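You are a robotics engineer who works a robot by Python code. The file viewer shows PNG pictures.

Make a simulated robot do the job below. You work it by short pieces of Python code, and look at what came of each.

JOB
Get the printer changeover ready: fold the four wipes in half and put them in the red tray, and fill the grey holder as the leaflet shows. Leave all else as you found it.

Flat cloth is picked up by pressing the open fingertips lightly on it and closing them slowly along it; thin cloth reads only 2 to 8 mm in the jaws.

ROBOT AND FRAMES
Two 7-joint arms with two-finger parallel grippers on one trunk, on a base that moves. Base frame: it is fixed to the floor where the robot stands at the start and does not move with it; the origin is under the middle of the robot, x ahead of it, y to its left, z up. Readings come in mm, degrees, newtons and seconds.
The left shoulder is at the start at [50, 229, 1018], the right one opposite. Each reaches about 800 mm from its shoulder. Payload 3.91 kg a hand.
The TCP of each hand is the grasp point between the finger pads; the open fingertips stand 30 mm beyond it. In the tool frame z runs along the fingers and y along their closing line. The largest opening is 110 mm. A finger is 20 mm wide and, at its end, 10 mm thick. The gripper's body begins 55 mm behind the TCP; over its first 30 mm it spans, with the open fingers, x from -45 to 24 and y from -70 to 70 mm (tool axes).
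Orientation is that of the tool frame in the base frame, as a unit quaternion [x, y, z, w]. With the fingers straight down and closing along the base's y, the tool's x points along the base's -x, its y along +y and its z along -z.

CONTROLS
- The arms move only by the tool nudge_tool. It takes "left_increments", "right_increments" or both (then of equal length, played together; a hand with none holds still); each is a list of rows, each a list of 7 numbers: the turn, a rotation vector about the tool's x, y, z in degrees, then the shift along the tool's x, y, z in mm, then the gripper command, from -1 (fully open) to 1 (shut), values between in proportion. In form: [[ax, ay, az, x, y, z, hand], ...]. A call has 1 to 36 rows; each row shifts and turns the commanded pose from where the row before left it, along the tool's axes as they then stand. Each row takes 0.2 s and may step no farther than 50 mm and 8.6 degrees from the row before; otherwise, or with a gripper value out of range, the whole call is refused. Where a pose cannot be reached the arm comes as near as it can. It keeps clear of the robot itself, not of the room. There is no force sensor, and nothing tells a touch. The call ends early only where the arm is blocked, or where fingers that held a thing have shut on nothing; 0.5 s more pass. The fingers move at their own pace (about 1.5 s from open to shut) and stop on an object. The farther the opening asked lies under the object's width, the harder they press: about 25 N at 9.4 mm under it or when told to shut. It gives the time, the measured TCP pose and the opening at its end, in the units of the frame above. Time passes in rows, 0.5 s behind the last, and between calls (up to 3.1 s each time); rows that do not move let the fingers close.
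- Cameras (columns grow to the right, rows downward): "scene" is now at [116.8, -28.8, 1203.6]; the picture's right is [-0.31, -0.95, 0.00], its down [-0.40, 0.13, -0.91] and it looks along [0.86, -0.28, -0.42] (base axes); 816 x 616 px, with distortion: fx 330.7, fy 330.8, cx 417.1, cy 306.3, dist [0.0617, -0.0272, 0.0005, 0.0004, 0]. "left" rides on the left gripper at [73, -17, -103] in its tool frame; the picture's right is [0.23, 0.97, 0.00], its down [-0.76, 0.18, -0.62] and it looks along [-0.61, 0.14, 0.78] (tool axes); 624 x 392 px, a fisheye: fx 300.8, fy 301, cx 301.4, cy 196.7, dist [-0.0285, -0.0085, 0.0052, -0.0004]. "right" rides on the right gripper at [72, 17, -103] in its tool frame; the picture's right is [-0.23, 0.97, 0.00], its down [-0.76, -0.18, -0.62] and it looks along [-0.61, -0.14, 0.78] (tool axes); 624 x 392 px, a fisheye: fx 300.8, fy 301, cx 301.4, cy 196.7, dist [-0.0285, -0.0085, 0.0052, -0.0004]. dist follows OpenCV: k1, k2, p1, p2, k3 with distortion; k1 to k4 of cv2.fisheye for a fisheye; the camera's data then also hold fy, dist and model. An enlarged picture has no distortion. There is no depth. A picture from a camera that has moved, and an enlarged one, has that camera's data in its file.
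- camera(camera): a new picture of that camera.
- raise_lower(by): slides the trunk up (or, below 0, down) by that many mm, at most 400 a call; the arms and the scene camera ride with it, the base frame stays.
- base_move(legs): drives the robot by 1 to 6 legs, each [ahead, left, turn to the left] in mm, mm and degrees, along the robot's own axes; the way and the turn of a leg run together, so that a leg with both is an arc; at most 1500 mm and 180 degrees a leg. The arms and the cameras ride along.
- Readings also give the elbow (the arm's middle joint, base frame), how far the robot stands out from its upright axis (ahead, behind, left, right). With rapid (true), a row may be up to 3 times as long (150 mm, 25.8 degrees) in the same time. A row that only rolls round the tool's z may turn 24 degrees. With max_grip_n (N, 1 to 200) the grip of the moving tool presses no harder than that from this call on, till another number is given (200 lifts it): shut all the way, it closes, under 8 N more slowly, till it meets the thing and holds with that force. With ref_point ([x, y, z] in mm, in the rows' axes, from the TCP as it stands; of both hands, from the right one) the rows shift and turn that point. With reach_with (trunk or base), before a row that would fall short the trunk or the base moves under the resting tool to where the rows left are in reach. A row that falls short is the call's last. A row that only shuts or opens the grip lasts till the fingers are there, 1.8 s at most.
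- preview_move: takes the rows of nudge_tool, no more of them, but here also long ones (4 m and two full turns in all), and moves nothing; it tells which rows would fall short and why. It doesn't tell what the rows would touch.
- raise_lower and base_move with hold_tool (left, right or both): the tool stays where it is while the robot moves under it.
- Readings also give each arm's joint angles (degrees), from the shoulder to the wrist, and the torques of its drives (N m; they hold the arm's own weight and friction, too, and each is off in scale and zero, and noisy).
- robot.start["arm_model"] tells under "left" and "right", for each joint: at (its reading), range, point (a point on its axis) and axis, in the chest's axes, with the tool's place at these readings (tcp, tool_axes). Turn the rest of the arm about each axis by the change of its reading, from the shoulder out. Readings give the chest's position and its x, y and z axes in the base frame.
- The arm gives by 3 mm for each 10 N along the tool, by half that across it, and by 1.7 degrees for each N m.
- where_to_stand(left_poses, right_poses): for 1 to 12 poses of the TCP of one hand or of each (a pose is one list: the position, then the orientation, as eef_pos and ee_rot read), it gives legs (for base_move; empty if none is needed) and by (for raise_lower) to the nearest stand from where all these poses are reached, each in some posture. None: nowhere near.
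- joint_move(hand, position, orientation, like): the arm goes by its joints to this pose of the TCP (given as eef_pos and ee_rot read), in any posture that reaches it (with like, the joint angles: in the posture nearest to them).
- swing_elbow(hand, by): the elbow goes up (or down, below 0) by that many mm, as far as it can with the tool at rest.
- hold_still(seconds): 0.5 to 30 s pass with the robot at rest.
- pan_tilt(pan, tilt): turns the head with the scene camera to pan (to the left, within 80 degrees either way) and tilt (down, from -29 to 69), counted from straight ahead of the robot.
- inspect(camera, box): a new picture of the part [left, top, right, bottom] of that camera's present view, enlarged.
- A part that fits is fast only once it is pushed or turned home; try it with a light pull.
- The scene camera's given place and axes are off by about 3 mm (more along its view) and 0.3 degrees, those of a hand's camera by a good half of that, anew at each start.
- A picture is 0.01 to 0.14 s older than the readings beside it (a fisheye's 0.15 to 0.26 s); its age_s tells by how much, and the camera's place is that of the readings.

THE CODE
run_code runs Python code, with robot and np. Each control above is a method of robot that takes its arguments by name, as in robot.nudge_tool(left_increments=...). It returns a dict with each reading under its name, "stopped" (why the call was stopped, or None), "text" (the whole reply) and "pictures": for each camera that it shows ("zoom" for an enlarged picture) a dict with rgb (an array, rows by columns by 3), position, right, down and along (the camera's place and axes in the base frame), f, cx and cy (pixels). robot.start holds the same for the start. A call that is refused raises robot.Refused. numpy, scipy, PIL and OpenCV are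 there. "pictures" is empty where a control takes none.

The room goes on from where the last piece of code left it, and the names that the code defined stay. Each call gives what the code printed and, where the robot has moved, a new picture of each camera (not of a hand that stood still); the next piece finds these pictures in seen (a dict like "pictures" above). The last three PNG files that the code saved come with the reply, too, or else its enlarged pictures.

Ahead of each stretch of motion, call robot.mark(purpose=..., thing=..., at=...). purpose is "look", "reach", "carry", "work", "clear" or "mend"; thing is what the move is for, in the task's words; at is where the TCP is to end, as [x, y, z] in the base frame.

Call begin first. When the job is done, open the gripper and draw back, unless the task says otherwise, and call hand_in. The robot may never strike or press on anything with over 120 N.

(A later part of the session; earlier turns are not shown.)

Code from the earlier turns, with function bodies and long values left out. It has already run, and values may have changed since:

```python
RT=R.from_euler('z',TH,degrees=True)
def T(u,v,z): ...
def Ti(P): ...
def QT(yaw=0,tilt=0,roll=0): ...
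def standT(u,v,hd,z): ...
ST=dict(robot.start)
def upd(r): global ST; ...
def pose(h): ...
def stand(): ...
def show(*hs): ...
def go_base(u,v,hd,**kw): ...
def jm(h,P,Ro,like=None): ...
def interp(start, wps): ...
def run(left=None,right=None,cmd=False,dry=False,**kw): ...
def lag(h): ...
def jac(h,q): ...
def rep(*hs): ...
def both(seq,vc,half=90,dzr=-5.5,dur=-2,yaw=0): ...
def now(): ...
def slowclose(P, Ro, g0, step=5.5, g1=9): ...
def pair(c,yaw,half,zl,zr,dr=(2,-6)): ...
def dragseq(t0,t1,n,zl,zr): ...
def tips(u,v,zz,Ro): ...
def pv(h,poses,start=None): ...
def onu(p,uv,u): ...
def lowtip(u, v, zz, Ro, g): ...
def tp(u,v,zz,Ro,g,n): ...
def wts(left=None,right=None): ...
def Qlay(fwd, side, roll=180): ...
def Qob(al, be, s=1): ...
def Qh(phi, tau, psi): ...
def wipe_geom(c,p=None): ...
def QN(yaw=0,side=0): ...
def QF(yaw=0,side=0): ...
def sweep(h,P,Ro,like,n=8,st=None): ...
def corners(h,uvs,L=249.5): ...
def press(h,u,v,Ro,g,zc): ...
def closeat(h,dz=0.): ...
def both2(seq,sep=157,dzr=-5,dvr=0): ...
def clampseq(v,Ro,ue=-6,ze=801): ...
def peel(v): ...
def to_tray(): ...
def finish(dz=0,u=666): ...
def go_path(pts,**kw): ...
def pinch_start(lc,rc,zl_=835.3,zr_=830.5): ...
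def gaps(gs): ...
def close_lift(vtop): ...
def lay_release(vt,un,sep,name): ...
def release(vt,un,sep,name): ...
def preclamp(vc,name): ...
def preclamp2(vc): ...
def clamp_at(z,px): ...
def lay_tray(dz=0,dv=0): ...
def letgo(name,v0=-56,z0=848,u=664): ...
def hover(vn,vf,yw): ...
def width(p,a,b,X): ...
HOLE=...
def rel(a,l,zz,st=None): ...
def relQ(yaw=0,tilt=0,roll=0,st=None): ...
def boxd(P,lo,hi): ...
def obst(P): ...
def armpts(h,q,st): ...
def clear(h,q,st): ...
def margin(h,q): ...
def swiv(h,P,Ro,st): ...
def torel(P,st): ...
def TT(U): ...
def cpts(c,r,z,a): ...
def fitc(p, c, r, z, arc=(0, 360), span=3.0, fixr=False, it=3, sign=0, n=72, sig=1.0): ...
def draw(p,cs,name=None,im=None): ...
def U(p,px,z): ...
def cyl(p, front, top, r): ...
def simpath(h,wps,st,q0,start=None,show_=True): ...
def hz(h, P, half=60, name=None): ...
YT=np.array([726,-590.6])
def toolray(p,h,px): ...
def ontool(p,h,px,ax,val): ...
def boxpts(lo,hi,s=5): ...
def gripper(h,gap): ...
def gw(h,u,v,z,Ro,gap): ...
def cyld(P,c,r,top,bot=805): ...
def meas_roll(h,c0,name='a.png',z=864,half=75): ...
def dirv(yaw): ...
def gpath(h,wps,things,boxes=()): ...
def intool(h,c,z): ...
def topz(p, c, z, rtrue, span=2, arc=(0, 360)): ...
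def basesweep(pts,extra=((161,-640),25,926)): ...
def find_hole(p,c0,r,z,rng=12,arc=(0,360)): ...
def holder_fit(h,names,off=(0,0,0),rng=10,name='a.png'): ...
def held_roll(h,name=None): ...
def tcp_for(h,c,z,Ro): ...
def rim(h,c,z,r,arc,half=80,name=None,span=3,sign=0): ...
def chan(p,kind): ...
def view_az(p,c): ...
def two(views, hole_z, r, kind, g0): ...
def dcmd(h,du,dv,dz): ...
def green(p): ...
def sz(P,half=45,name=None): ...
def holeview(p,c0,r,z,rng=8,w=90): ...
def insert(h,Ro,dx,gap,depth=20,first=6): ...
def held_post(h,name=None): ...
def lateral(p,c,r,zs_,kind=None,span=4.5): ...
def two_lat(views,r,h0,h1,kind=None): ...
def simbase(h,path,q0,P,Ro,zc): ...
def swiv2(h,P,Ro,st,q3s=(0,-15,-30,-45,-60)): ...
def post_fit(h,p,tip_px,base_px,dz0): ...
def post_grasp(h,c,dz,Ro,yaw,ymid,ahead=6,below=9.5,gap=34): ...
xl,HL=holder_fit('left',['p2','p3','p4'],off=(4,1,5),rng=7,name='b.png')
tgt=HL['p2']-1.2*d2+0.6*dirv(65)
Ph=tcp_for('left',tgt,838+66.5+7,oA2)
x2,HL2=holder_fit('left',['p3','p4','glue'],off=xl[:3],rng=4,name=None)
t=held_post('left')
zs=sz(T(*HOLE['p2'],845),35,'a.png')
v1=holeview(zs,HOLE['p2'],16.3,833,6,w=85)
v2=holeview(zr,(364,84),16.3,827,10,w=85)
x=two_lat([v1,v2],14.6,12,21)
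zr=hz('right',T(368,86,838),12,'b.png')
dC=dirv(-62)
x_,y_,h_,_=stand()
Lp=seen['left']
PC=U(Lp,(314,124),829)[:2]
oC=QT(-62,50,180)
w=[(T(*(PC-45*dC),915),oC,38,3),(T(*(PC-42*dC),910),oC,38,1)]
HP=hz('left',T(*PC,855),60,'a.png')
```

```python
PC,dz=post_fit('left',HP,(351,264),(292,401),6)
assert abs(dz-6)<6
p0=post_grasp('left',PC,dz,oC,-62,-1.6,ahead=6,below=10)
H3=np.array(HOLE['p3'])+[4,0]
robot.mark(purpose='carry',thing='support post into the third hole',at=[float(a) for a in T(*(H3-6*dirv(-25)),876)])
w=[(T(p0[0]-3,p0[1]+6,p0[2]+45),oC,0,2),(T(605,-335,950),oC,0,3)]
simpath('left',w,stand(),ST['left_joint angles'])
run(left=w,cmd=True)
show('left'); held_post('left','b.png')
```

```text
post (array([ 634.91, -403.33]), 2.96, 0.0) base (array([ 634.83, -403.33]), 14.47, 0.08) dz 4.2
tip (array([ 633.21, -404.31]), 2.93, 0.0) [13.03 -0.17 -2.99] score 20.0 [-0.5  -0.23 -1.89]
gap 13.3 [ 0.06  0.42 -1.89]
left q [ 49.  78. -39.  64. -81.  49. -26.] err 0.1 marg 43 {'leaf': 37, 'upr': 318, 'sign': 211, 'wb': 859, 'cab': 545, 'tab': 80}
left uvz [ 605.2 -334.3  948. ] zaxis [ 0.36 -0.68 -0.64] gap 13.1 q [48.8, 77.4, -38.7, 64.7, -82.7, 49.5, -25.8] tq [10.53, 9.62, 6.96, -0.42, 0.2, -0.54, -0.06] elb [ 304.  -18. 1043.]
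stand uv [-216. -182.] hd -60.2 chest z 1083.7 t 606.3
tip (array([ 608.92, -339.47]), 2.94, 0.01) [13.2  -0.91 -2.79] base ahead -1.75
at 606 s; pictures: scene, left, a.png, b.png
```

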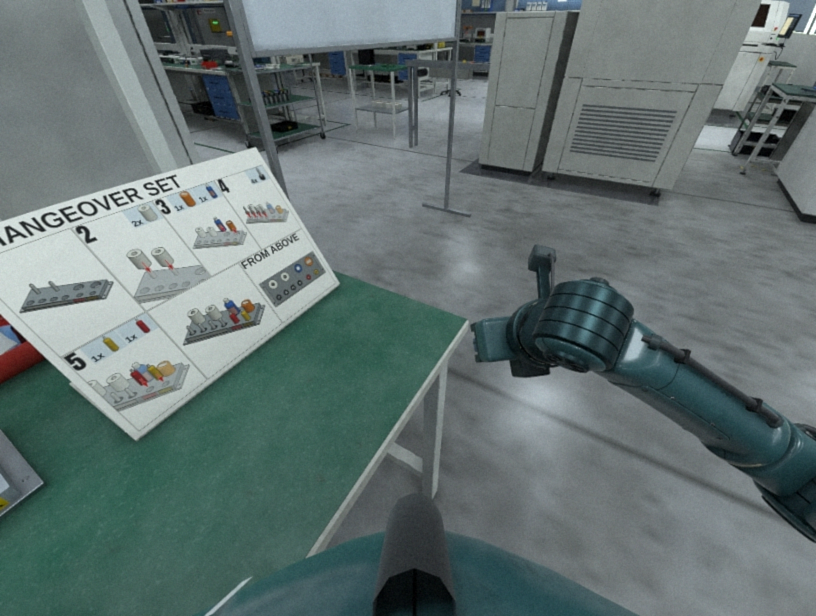

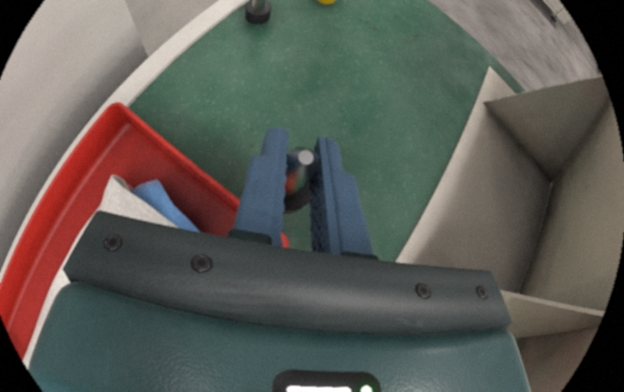

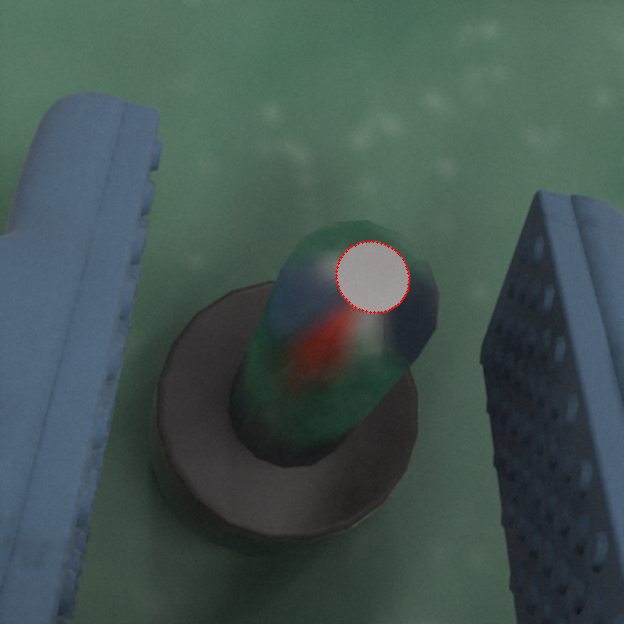

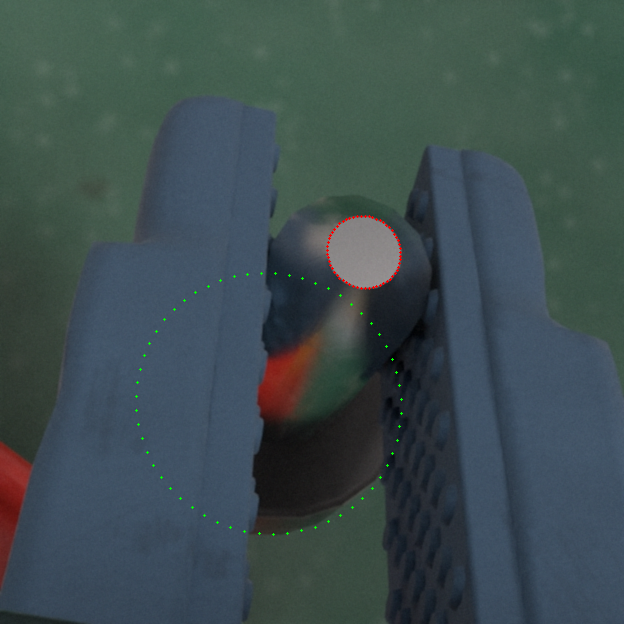

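```python
print(clear('left',ST['left_joint angles'],(*stand()[:3],1162)))
upd(robot.raise_lower(by=78))
basesweep([(-230,-100,-45),(-216,-10,-28)],((449,-50),25,937))
go_path([(-230,-100,-45),(-216,-10,-28)])
show()
oC2=QT(-18,50,180); d3=dirv(-18)
q=sweep('left',T(*(H3-50*d3),1000),oC2,[25,55,-30,125,30,-85,-120])
```

```text
{'leaf': 56, 'upr': 380, 'sign': 174, 'wb': 921, 'cab': 570, 'tab': 219}
(-230, -100, -45) {'leg': [-74.0, 39.0], 'base-table': 216, 'base-legs': 551, 'base-foot': 1413, 'leaf': 56, 'upr': 342, 'wb': 883, 'tab': 118, 'bottle': 107}
(-216, -10, -28) {'leg': [-42.0, 81.0], 'base-table': 216, 'base-legs': 633, 'base-foot': 1481, 'leaf': 197, 'upr': 625, 'wb': 999, 'tab': 118, 'bottle': 107}
left uvz [ 565.6  295.3 1025.9] zaxis [ 0.66 -0.38 -0.64] gap 13.1 q [48.2, 77.2, -38.0, 64.7, -83.1, 49.5, -25.7] tq [9.84, 10.54, 6.91, -0.53, 0.29, -0.63, -0.04] elb [ 142.  405. 1121.]
right uvz [ 117.8 -319.1  984.2] zaxis [ 0.6  -0.22 -0.77] gap 40.3 q [44.1, 34.3, -48.7, 132.3, 28.9, -101.8, -124.7] tq [10.25, 1.1, 4.28, 3.05, -0.48, 0.35, -0.01] elb [-180. -465.  982.]
stand uv [-216.   -9.] hd -27.9 chest z 1162.7 t 610.4
q [  21.   66.  -23.  137.   30.  -81. -119.] err 0.0
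  tcp [ 561.  293. 1026.] z [ 0.66 -0.38 -0.64] elb [ 138.  402. 1121.]
  tcp [ 563.  203. 1071.] z [ 0.72 -0.59 -0.36] elb [ 139.  399. 1112.]
  tcp [ 550.  141. 1117.] z [ 0.74 -0.67 -0.08] elb [ 139.  397. 1103.]
  tcp [ 531.  105. 1149.] z [ 0.77 -0.63  0.12] elb [ 139.  394. 1094.]
  tcp [ 511.   88. 1158.] z [ 0.83 -0.52  0.19] elb [ 137.  392. 1084.]
  tcp [ 489.   78. 1141.] z [ 0.91 -0.4   0.12] elb [ 135.  391. 1075.]
  tcp [ 454.   69. 1101.] z [ 0.94 -0.32 -0.09] elb [ 132.  389. 1065.]
  tcp [ 400.   60. 1049.] z [ 0.89 -0.28 -0.37] elb [ 128.  388. 1055.]
  tcp [ 324.   59. 1000.] z [ 0.73 -0.24 -0.64] elb [ 124.  388. 1046.]
at 610 s; pictures: scene, right, left
```

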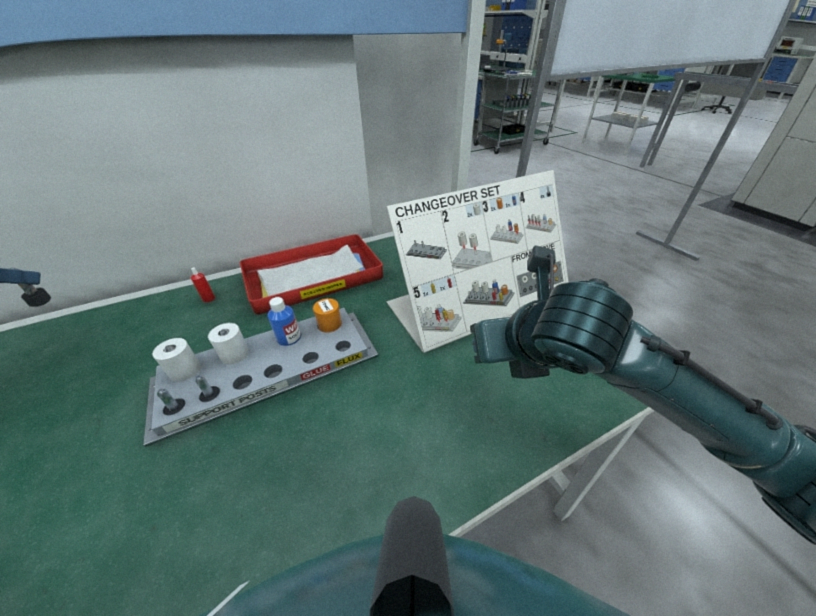

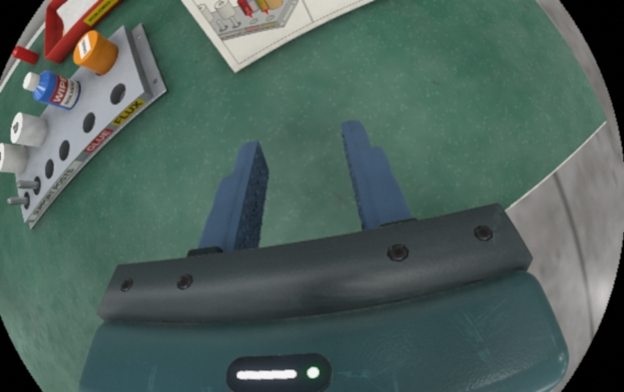

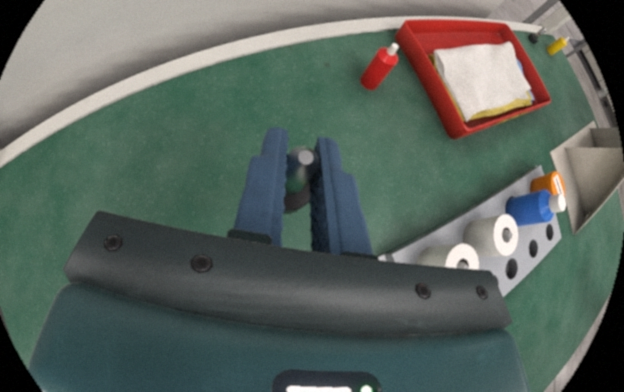

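```python
jm('left',T(*(H3-45*d3),975),oC2,[21,62,-23,133,30,-78,-121])
show('left')
xl,HL=holder_fit('left',['p3','p4','glue'],off=(4,1,6),rng=8,name='a.png'); held_post('left','b.png')
tgt=HL['p3']-0.4*d3
Ph=tcp_for('left',tgt,839+66.5+8,oC2)
w=[(Ph+RT.apply([*(-6*d3),14]),oC2,0,3),(Ph+RT.apply([*(-1*d3),1]),oC2,0,1),(Ph,oC2,0,1)]
print(gpath('left',w,{'roll2':((448,51),25,905),'p2':((371,96),7.5,886),'bottle':((449,-50),23,937)}))
run(left=w); print(lag('left'))
x2,HL2=holder_fit('left',['p4','glue','flux'],off=xl[:3],rng=5,name=None); t=held_post('left'); print('hole',HL2['p3'],'post tip',t[0])
zs=sz(T(*HOLE['p3'],845),35); zr=hz('right',T(369,34,838),15)
v1=holeview(zs,HOLE['p3'],16.3,833,6,w=85); v2=holeview(zr,(368,34),16.3,827,10,w=85)
x=two_lat([v1,v2],14.6,13,22)
for nm,(p,c,z) in (('b.png',v1),('c.png',v2)): draw(p,[(c,16.3,z),(c+x,14.6,z+8),(c+x,14.6,z+25)],nm)
```

```text
Traceback (most recent call last):
  File "code192", line 1, in <module>
    jm('left',T(*(H3-45*d3),975),oC2,[21,62,-23,133,30,-78,-121])
    ~~^^^^^^^^^^^^^^^^^^^^^^^^^^^^^^^^^^^^^^^^^^^^^^^^^^^^^^^^^^^
  File "code14", line 5, in jm
    return upd(robot.joint_move(**kw))
               ~~~~~~~~~~~~~~~~^^^^^^
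Refused: it found no way there; nothing moved
at 610 s; pictures: scene
```

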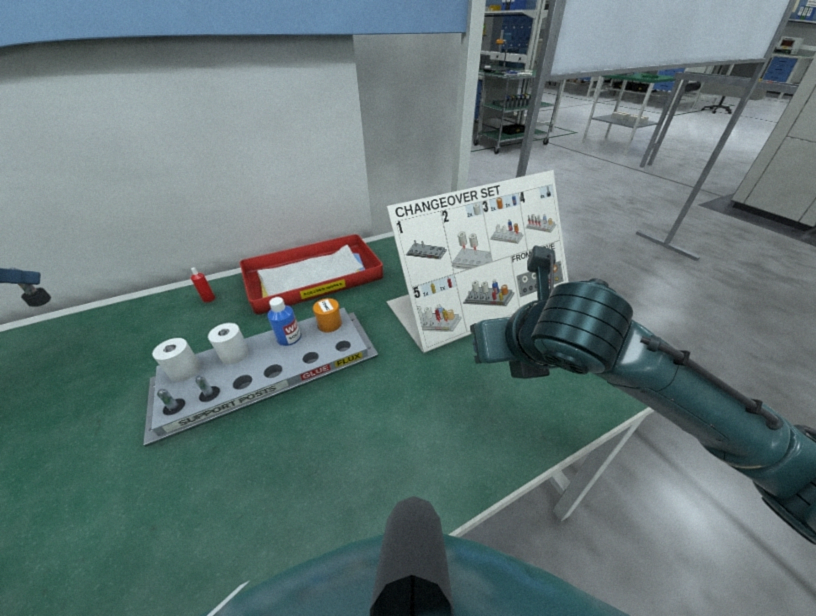

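```python
for yw in (-25,-35,-45):
    o=QT(yw,50,180); dd=dirv(yw)
    w=[(T(430,130,1010),o,0,5),(T(*(H3-35*dd),950),o,0,4),(T(*(H3-6*dd),876),o,0,3)]
    q=simpath('left',w,stand(),ST['left_joint angles'])
    print(gpath('left',[(a,b,14,n) for a,b,_,n in w],{'roll1':((448,136),25,905),'roll2':((448,51),25,905),'p2':((371,96),7.5,886),'p1':((371,149),7.5,886),'bottle':((449,-50),23,937)}))
    print(run(left=w,dry=True) is None)
```

```text
left q [  19.   64.  -40.  118. -161.   54.   60.] err 2.5 marg 3 {'leaf': 285, 'upr': 828, 'sign': 251, 'wb': 999, 'cab': 674, 'tab': 70}
{'roll1': 55.5, 'roll2': 22.9, 'p2': 16.9, 'p1': 31.3, 'bottle': 70.0, 'table': np.float64(44.1)}
every row is in reach
False
left q [  28.   72.  -52.  116. -156.   41.   57.] err 0.2 marg 8 {'leaf': 298, 'upr': 832, 'sign': 251, 'wb': 999, 'cab': 673, 'tab': 69}
{'roll1': 52.5, 'roll2': 22.9, 'p2': 12.2, 'p1': 18.1, 'bottle': 71.7, 'table': np.float64(44.1)}
every row is in reach
False
left q [  28.   74.  -52.  113. -142.   31.   39.] err 0.2 marg 20 {'leaf': 311, 'upr': 834, 'sign': 250, 'wb': 999, 'cab': 672, 'tab': 69}
{'roll1': 42.4, 'roll2': 24.2, 'p2': 6.6, 'p1': 11.6, 'bottle': 74.3, 'table': np.float64(44.1)}
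every row is in reach
False
at 610 s; pictures: scene
```

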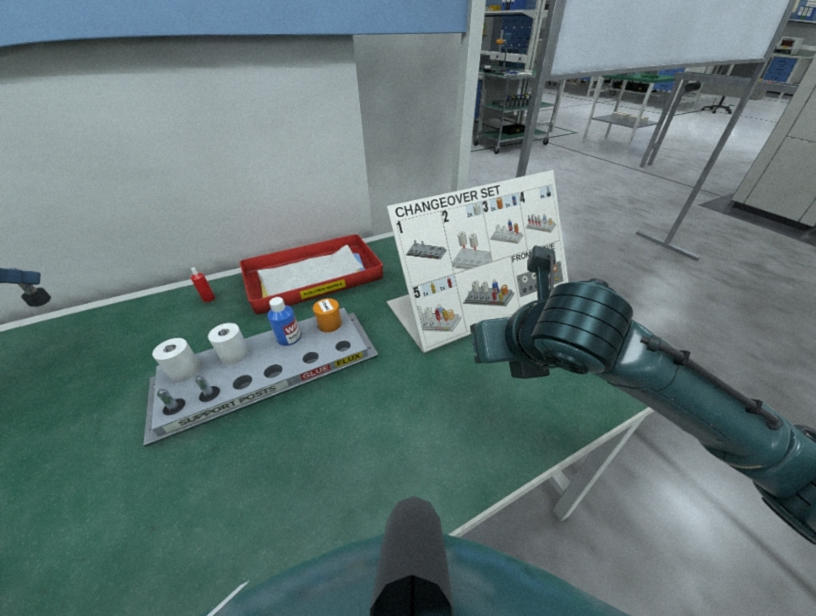

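```python
H4=np.array(HOLE['p4'])+[4,0]; oC2=QT(-42,50,180); d4=dirv(-42)
robot.mark(purpose='carry',thing='support post into the fourth hole',at=[float(a) for a in T(*(H4-6*d4),876)])
w=[(T(420,110,1010),oC2,0,6),(tcp_for('left',H4-30*d4,839+66.5+45,oC2),oC2,0,3),(tcp_for('left',H4-4*d4,839+66.5+14,oC2),oC2,0,2),(tcp_for('left',H4-2*d4,839+66.5+11,oC2),oC2,0,1)]
simpath('left',w,stand(),ST['left_joint angles'])
print(gpath('left',[(a,b,14,n) for a,b,_,n in w],{'roll1':((448,136),25,905),'roll2':((448,51),25,905),'p2':((371,96),7.5,886),'bottle':((449,-50),23,937)}))
run(left=w); show('left'); print(lag('left'))
xl,HL=holder_fit('left',['glue','flux'],off=(4,0,6),rng=9,name='a.png'); t=held_post('left'); print('hole',HL['p4'],'post tip',t[0])
zs=sz(T(*HOLE['p4'],845),35,'b.png'); zr=hz('right',T(369,-18,838),17,'c.png')
```

```text
left q [  32.   65.  -49.  116. -146.   46.   42.] err 0.2 marg 18 {'leaf': 260, 'upr': 792, 'sign': 248, 'wb': 999, 'cab': 670, 'tab': 97}
{'roll1': 66.5, 'roll2': 42.7, 'p2': 36.7, 'bottle': 41.3, 'table': np.float64(72.7)}
left uvz [365.2  -4.5 905.5] zaxis [ 0.57 -0.52 -0.64] gap 13.1 q [32.9, 64.6, -49.3, 116.7, -146.7, 46.6, 43.6] tq [10.06, 6.05, 6.36, 0.91, -0.54, -0.37, 0.06] elb [ 148.  374. 1046.]
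stand uv [-216.   -9.] hd -27.9 chest z 1162.3 t 613.7
[ 0.34 -0.86  0.91]
  glue [372.86 -74.3 ] 15.2 0.04 d [4.9 3.1]
  flux [ 373.95 -138.59] 15.12 0.04 d [5.9 3.7]
off [3.95 2.68 4.25 0.86] res 0.06
tip (array([370.62,  -7.65]), 2.95, 0.01) [13.08 -1.19 -2.93] base ahead 0.51
hole [371.78  -6.39] post tip [370.62  -7.65]
at 614 s; pictures: scene, left, a.png, b.png, c.png
```

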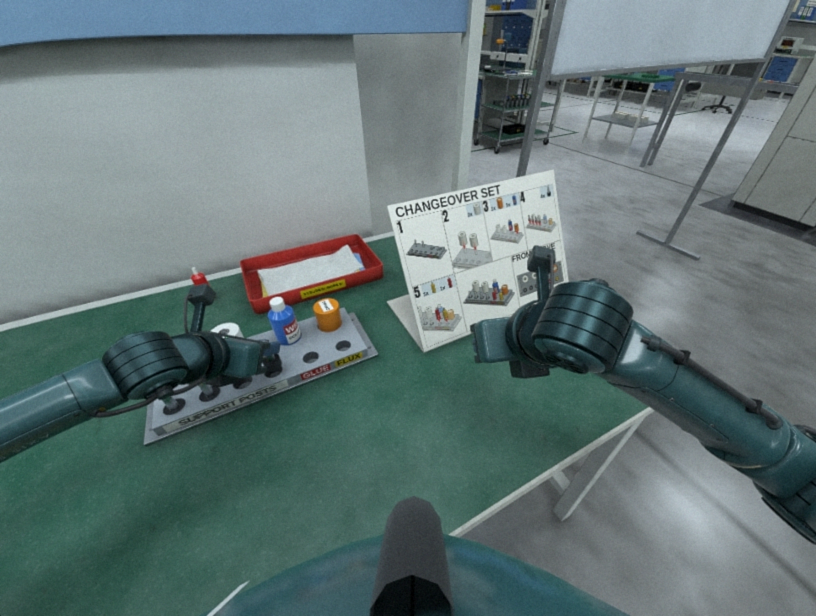

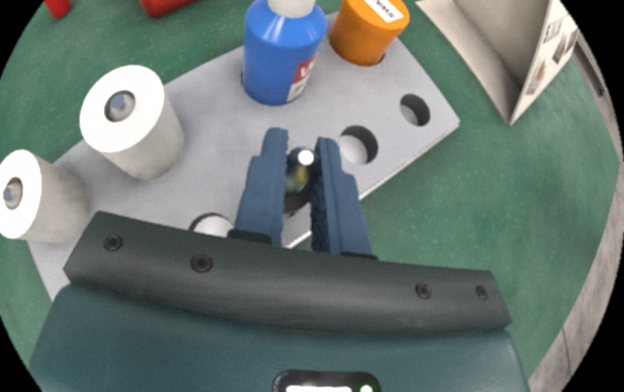

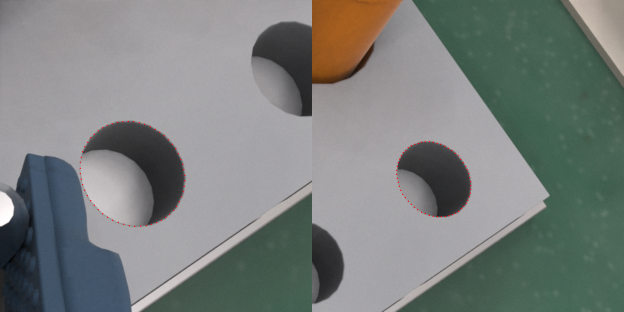

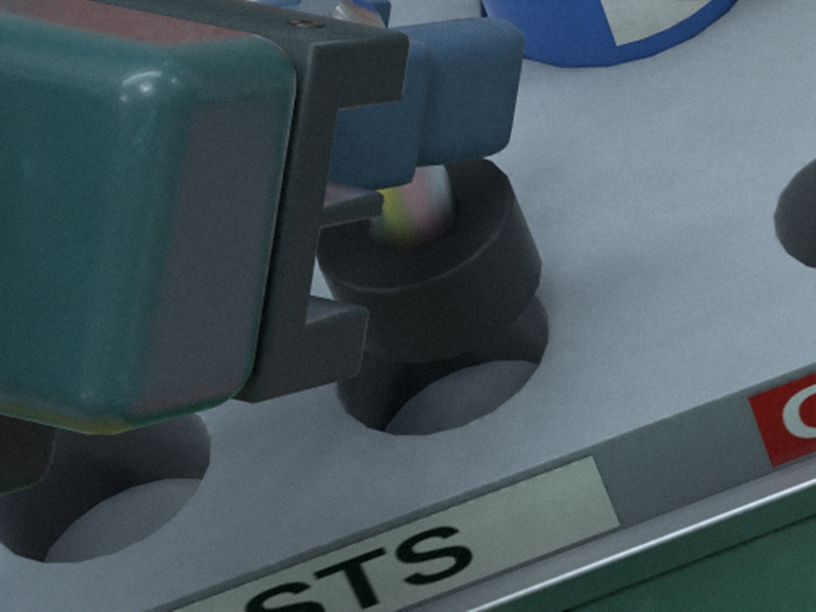

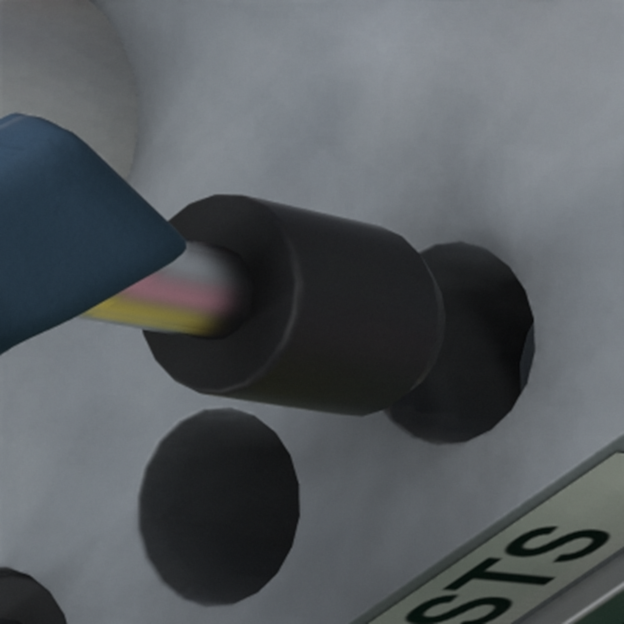

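```python
v1=holeview(zs,HOLE['p4'],16.3,833,6,w=80); v2=holeview(zr,(368,-18),16.3,827,10,w=85)
x=two_lat([v1,v2],14.9,18,27)
for nm,(p,c,z) in (('b.png',v1),('c.png',v2)): draw(p,[(c,16.3,z),(c+x,14.9,z+13),(c+x,14.9,z+30)],nm)
```

```text
hole (array([368.46, -10.47]), 16.25, 0.05)
  hole (array([368.48, -19.98]), 16.31, 0.04)
  az -174 left edges [11.4 12.5 11.2 11.2 11.2] right [18.7 18.7 18.6 18.6 18.6] off -3.7
  az -131 left edges [14. 14. 14. 14. 14.] right [15.9 15.9 15.9 15.9 15.9] off -0.95
du,dv [-2.12 -3.93]
at 614 s; pictures: b.png, c.png
```

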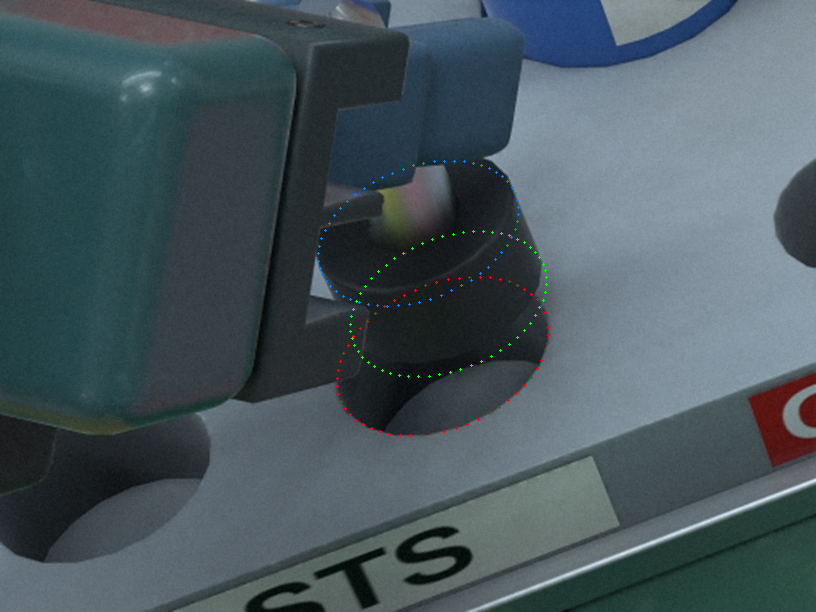

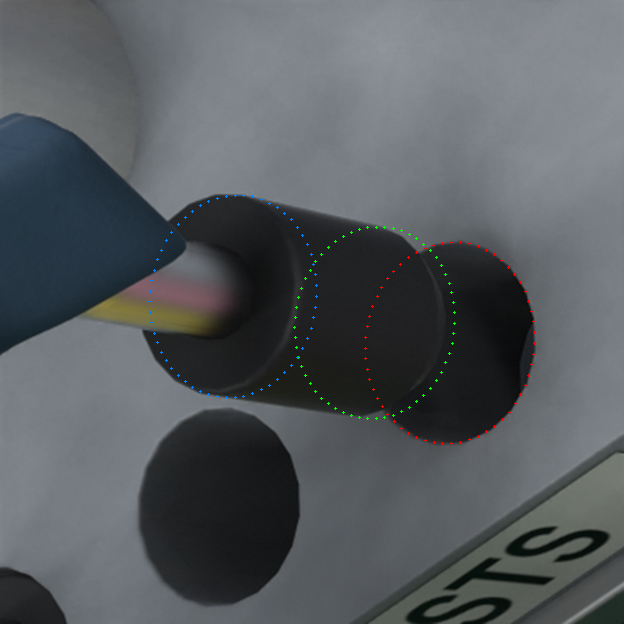

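```python
Pn=pose('left')[0]+RT.apply([1.8,3.4,-8])
run(left=[(Pn,oC2,0,2),(Pn,oC2,0,1)],cmd=True); print(lag('left'))
xl,HL=holder_fit('left',['glue','flux'],off=xl[:3],rng=5,name=None); t=held_post('left'); print('hole',HL['p4'],'post tip',t[0])
zs=sz(T(*HOLE['p4'],845),35); zr=hz('right',T(369,-18,838),17)
v1=holeview(zs,v1[1],16.3,833,2,w=70); v2=holeview(zr,v2[1],16.3,827,2,w=85)
x=two_lat([v1,v2],14.9,12,20)
for nm,(p,c,z) in (('b.png',v1),('c.png',v2)): draw(p,[(c,16.3,z),(c+x,14.9,z+6),(c+x,14.9,z+24)],nm)
```

```text
[ 0.32 -0.51  0.8 ]
  glue [372.74 -70.92] 15.07 0.04 d [4.7 6.5]
  flux [ 373.78 -134.69] 15.01 0.04 d [5.8 7.6]
off [4.   5.18 1.05 0.83] res 0.06
tip (array([372.56,  -4.5 ]), 2.95, 0.0) [12.88 -1.26 -3.17] base ahead -1.72
hole [371.83  -3.86] post tip [372.56  -4.5 ]
  hole (array([368.45, -10.41]), 16.27, 0.05)
  hole (array([368.56, -19.93]), 16.32, 0.05)
  az -174 left edges [11.6 15.2 13.9 13.9 13.9] right [15.8 15.8 15.8 15.8 15.8] off -0.95
  az -131 left edges [12.8 12.9 12.9 12.9 12.9] right [16.9 16.9 16.9 16.9 16.9] off -2.0
du,dv [ 1.99 -0.75]
at 614 s; pictures: scene, left, b.png, c.png
```

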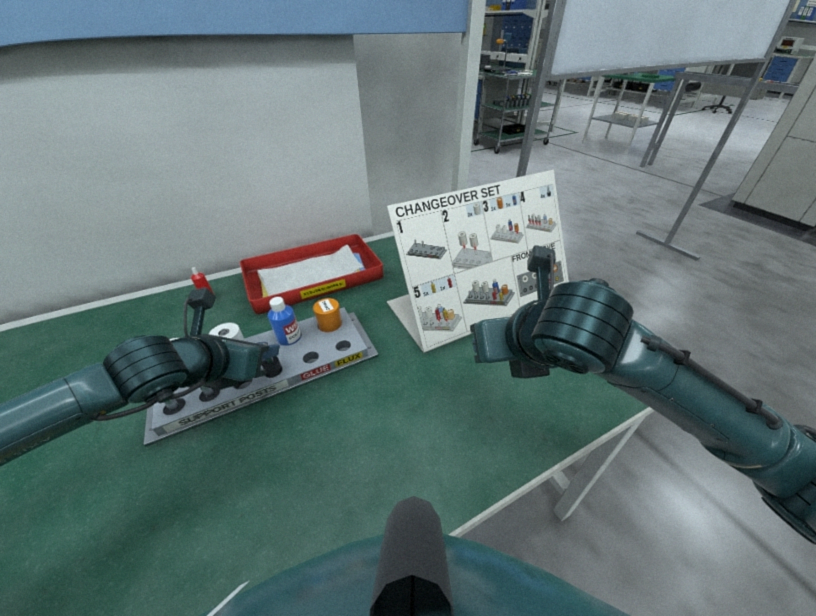

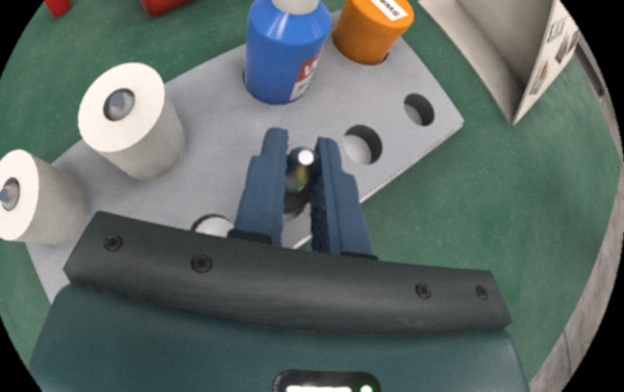

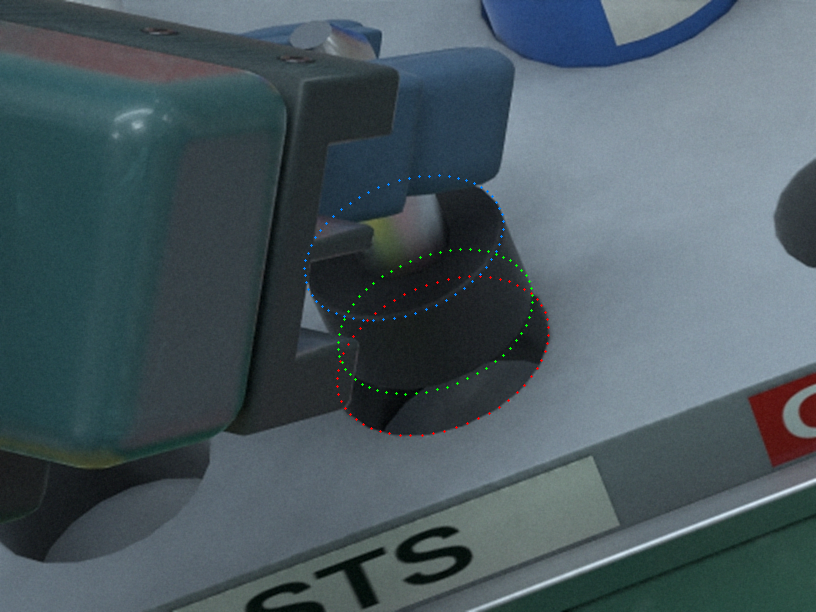

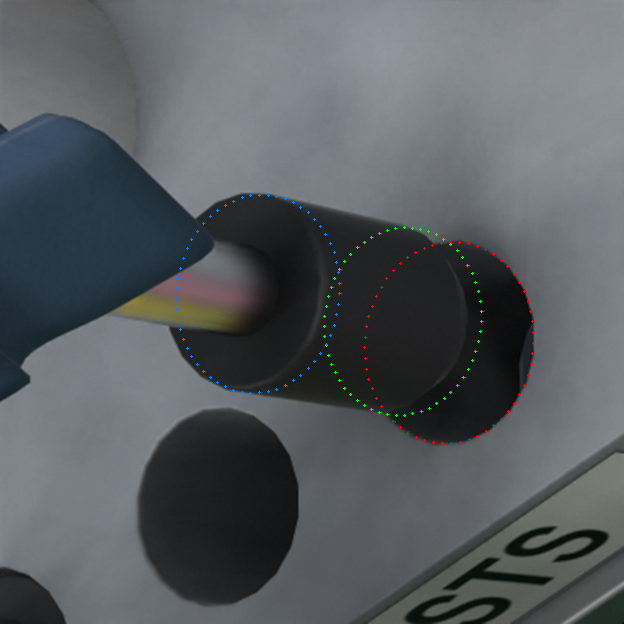

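```python
upd(robot.hold_still(seconds=0.5)); print(lag('left'))
xl,HL=holder_fit('left',['glue','flux'],off=xl[:3],rng=5,name=None); t=held_post('left'); print('hole',HL['p4'],'post tip',t[0])
zs=sz(T(*HOLE['p4'],845),35); zr=hz('right',T(369,-18,838),17)
v1=holeview(zs,v1[1],16.3,833,2,w=70); v2=holeview(zr,v2[1],16.3,827,2,w=85)
x=two_lat([v1,v2],14.9,12,20)
for nm,(p,c,z) in (('b.png',v1),('c.png',v2)): draw(p,[(c,16.3,z),(c+x,14.9,z+6),(c+x,14.9,z+24)],nm)
```

```text
[ 0.11 -0.59  1.  ]
  glue [372.77 -74.94] 15.53 0.04 d [4.8 2.5]
  flux [ 373.86 -140.65] 15.47 0.04 d [5.9 1.7]
off [3.45 4.34 3.36 0.84] res 0.06
tip (array([372.42,  -4.59]), 2.95, 0.01) [12.92 -1.3  -3.12] base ahead -0.41
hole [371.28  -4.71] post tip [372.42  -4.59]
  hole (array([368.42, -10.39]), 16.28, 0.06)
  hole (array([368.52, -19.88]), 16.34, 0.04)
  az -174 left edges [11.3 12.8 13.9 13.9 13.9] right [15.8 15.8 15.8 15.8 15.8] off -0.95
  az -131 left edges [13.  13.1 13.1 13.1 13.1] right [16.6 16.6 16.6 16.7 16.7] off -1.75
du,dv [ 1.63 -0.79]
at 615 s; pictures: scene, b.png, c.png
```

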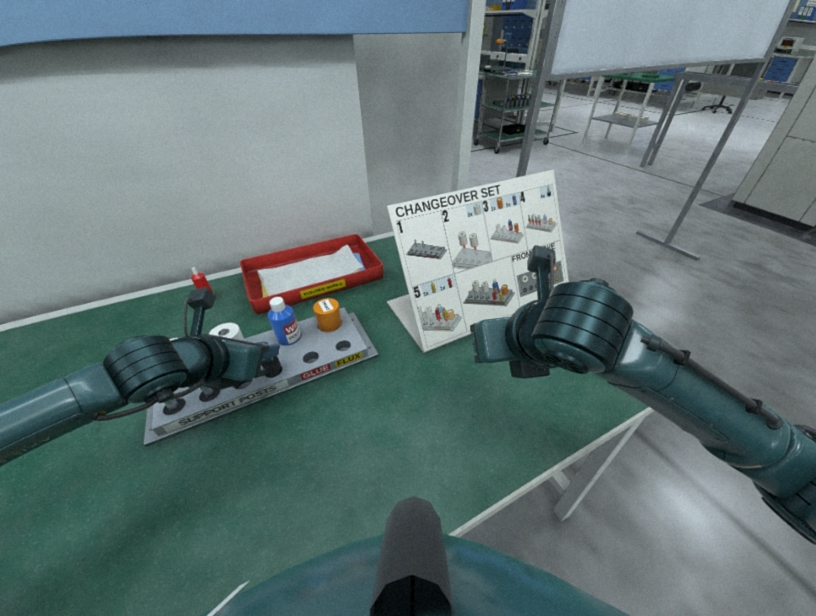

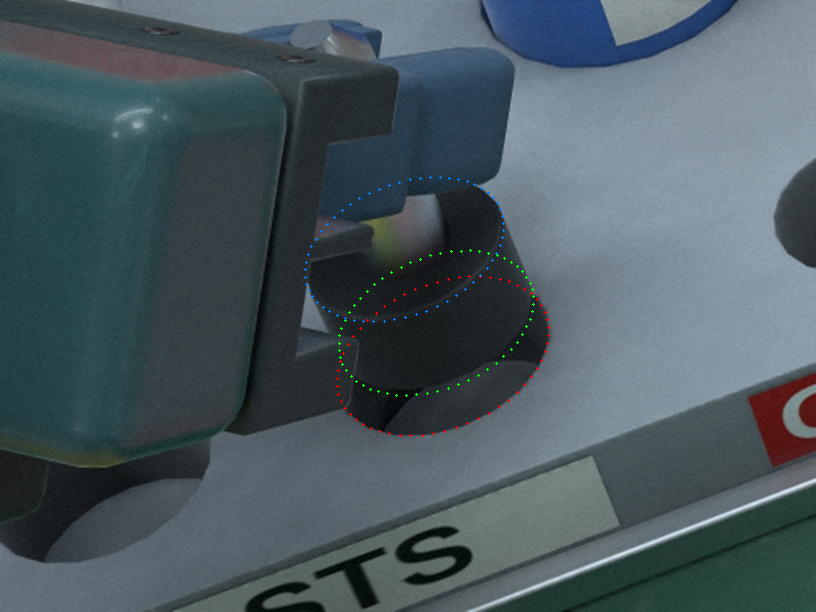

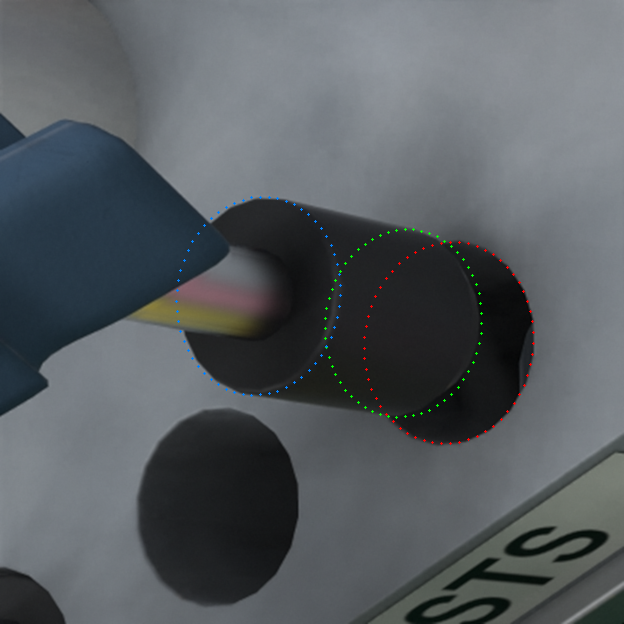

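```python
insert('left',oC2,(1.5,-0.6),5.8,depth=20.0)
zr=hz('right',T(369,-18,838),17,'b.png')
```

```text
lag [ 0.11 -0.59  1.  ] [-0.08 -0.1   0.7 ] 13.1
lag [ 0.22 -0.13  0.9 ] [365.74  -0.59 872.6 ]
at 617 s; pictures: scene, left, b.png
```

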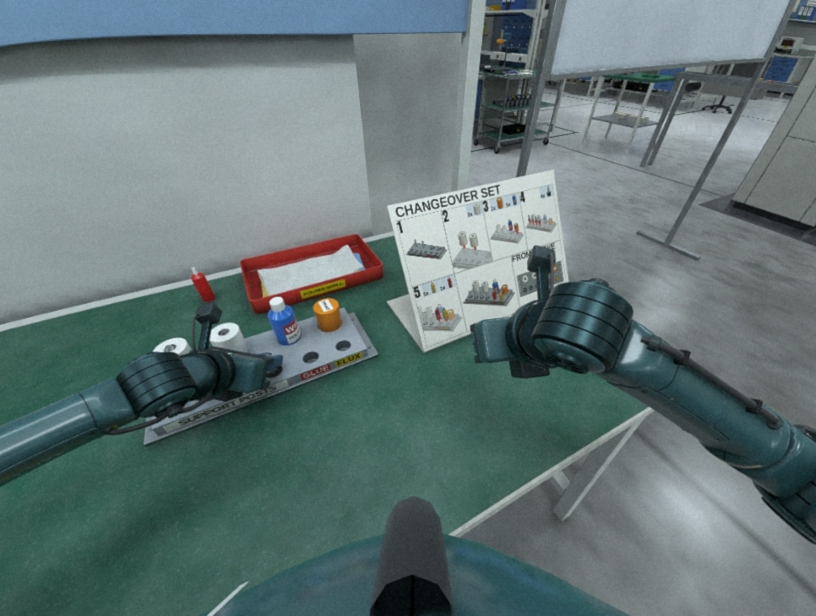

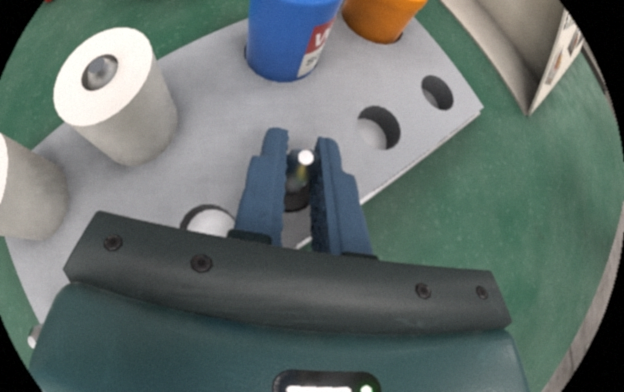

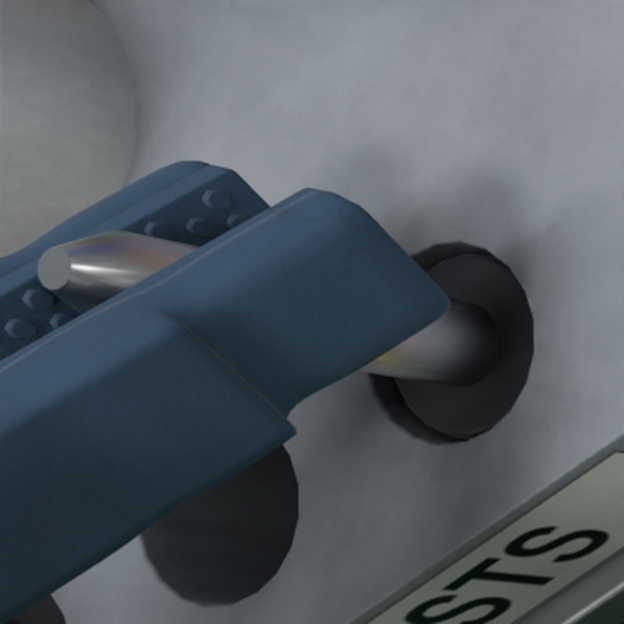

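```python
robot.mark(purpose='clear',thing='support post in fourth hole',at=[float(a) for a in rel(400,90,960)])
P0=dcmd('left',0,0,0.3); p0=Ti(P0)
run(left=[(P0,oC2,28,1)],cmd=True)
run(left=[(T(*(p0[:2]-8*d4),p0[2]+50),oC2,32,2),(T(310,30,985),QT(-50,58,180),46,3)],cmd=True)
show()
q=sweep('left',rel(410,100,955),relQ(-10,40,180),[35,26,-55,132,15,-102,-124])
```

```text
left uvz [309.5  29.4 985.8] zaxis [ 0.54 -0.65 -0.53] gap 46.3 q [26.2, 86.1, -41.9, 133.4, -143.9, 32.5, 49.6] tq [6.97, 7.59, 5.71, -0.67, -0.36, -0.38, -0.01] elb [ 109.  433. 1138.]
right uvz [ 117.8 -319.   984. ] zaxis [ 0.6  -0.22 -0.77] gap 40.3 q [44.2, 34.2, -48.7, 132.3, 28.9, -101.8, -124.7] tq [10.97, 0.35, 4.28, 2.93, -0.48, 0.33, 0.0] elb [-180. -465.  982.]
stand uv [-216.   -9.] hd -27.9 chest z 1162.3 t 619.5
q [  36.   30.  -50.  135.   20. -103. -126.] err 0.0
  tcp [305.  27. 986.] z [ 0.54 -0.65 -0.53] elb [ 104.  430. 1138.]
  tcp [ 245.  -46. 1016.] z [ 0.26 -0.91 -0.33] elb [ 117.  416. 1105.]
  tcp [ 213.  -86. 1080.] z [ 0.14 -0.99  0.04] elb [ 128.  397. 1074.]
  tcp [ 220.  -94. 1139.] z [ 0.23 -0.9   0.37] elb [ 138.  375. 1045.]
  tcp [ 254.  -87. 1162.] z [ 0.47 -0.73  0.49] elb [ 146.  348. 1019.]
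  tcp [ 289.  -84. 1138.] z [ 0.73 -0.59  0.34] elb [152. 318. 996.]
  tcp [ 297.  -93. 1078.] z [ 0.86 -0.51 -0.01] elb [155. 286. 976.]
  tcp [ 263. -107. 1008.] z [ 0.77 -0.47 -0.42] elb [156. 251. 960.]
  tcp [ 193. -112.  955.] z [ 0.51 -0.39 -0.77] elb [155. 215. 947.]
at 620 s; pictures: scene, left
```

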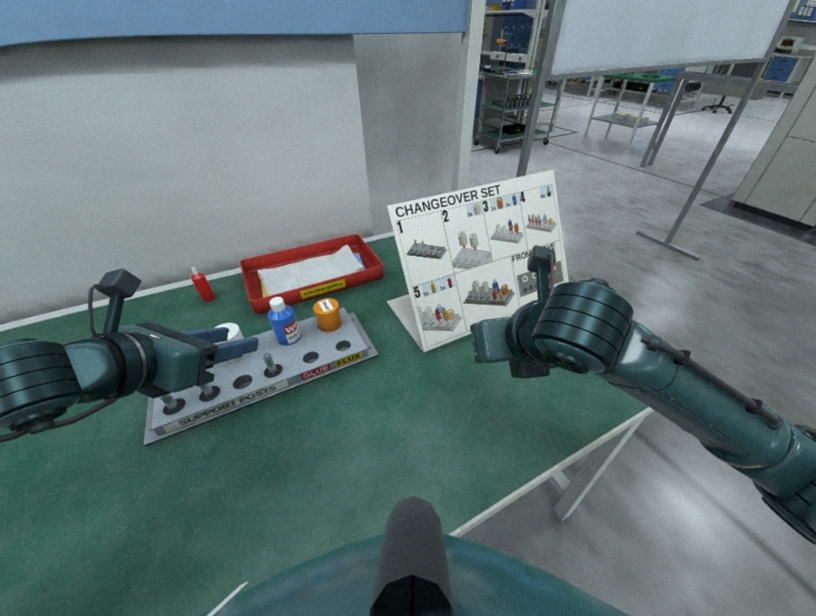

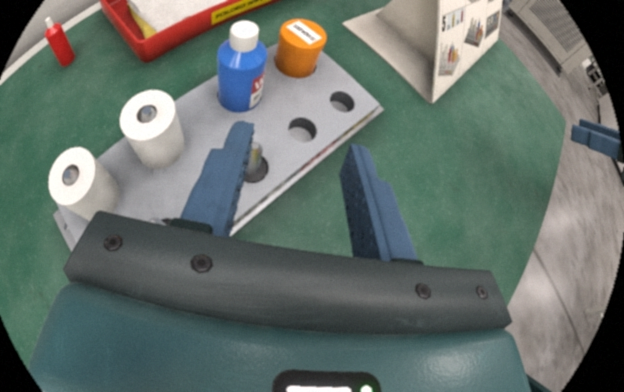

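```python
robot.mark(purpose='reach',thing='yellow tube',at=[float(a) for a in T(722,-596,871)])
try:
    jm('left',rel(410,90,960),relQ(-10,40,180),[35,26,-55,132,15,-102,-124])
except robot.Refused as e:
    print('refused',e)
show()
for s_ in [(405,-1170,63,1210),(420,-1160,66,1210),(430,-1160,62,1210),(440,-1150,70,1210)]:
    st=standT(*s_); print(s_,'wait',clear('left',ST['left_joint angles'],st)['leaf'],clear('right',ST['right_joint angles'],st))
    for yw in (55,65):
        oy=QT(yw,40,180); dy=dirv(yw)
        q=simpath('left',[(T(*(YT-45*dy),935),oy,0,6),(T(*(YT-6*dy),871),oy,0,2)],st,ST['left_joint angles'])
```

```text
left uvz [ 188.2 -120.9  960.1] zaxis [ 0.51 -0.39 -0.76] gap 46.3 q [39.7, 28.3, -54.2, 134.5, 19.9, -104.4, -123.3] tq [10.03, 0.52, 4.55, 1.21, -0.55, 0.49, -0.01] elb [168. 202. 955.]
right uvz [ 117.8 -318.9  984.1] zaxis [ 0.6  -0.22 -0.77] gap 40.3 q [44.1, 34.3, -48.8, 132.3, 28.8, -101.7, -124.7] tq [10.44, 1.17, 4.25, 2.98, -0.46, 0.34, -0.02] elb [-180. -465.  982.]
stand uv [-216.   -9.] hd -27.9 chest z 1163.1 t 623.6
(405, -1170, 63, 1210) wait 30 {'leaf': 225, 'upr': 84, 'sign': 104, 'wb': 97, 'cab': 334, 'tab': 263}
left q [  55.   -4.  -59.   49.   16.  -57. -136.] err 0.1 marg 15 {'leaf': 3, 'upr': 23, 'sign': 151, 'wb': 534, 'cab': 453, 'tab': 73}
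left q [  56.   -8.  -59.   44.   10.  -60. -125.] err 0.1 marg 13 {'leaf': 17, 'upr': 13, 'sign': 148, 'wb': 510, 'cab': 441, 'tab': 73}
(420, -1160, 66, 1210) wait 18 {'leaf': 211, 'upr': 67, 'sign': 89, 'wb': 99, 'cab': 309, 'tab': 253}
left q [  54.   -5.  -60.   52.   16.  -58. -136.] err 0.1 marg 14 {'leaf': 3, 'upr': 23, 'sign': 151, 'wb': 535, 'cab': 453, 'tab': 73}
left q [  55.   -9.  -61.   47.   10.  -62. -125.] err 0.1 marg 13 {'leaf': 15, 'upr': 13, 'sign': 148, 'wb': 510, 'cab': 441, 'tab': 73}
(430, -1160, 62, 1210) wait 32 {'leaf': 247, 'upr': 64, 'sign': 87, 'wb': 73, 'cab': 310, 'tab': 261}
left q [  51.    3.  -59.   62.   15.  -62. -134.] err 0.1 marg 15 {'leaf': -3, 'upr': 23, 'sign': 151, 'wb': 530, 'cab': 453, 'tab': 73}
left q [  52.   -0.  -59.   58.   10.  -67. -123.] err 0.1 marg 13 {'leaf': 9, 'upr': 13, 'sign': 148, 'wb': 510, 'cab': 441, 'tab': 73}
(440, -1150, 70, 1210) wait 8 {'leaf': 197, 'upr': 53, 'sign': 78, 'wb': 112, 'cab': 282, 'tab': 244}
left q [  53.   -6.  -62.   54.   16.  -58. -137.] err 0.1 marg 14 {'leaf': 3, 'upr': 23, 'sign': 151, 'wb': 535, 'cab': 453, 'tab': 73}
left q [  53.  -10.  -62.   51.   10.  -63. -126.] err 0.1 marg 13 {'leaf': 6, 'upr': 13, 'sign': 148, 'wb': 510, 'cab': 441, 'tab': 73}
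at 624 s; pictures: scene, left
```

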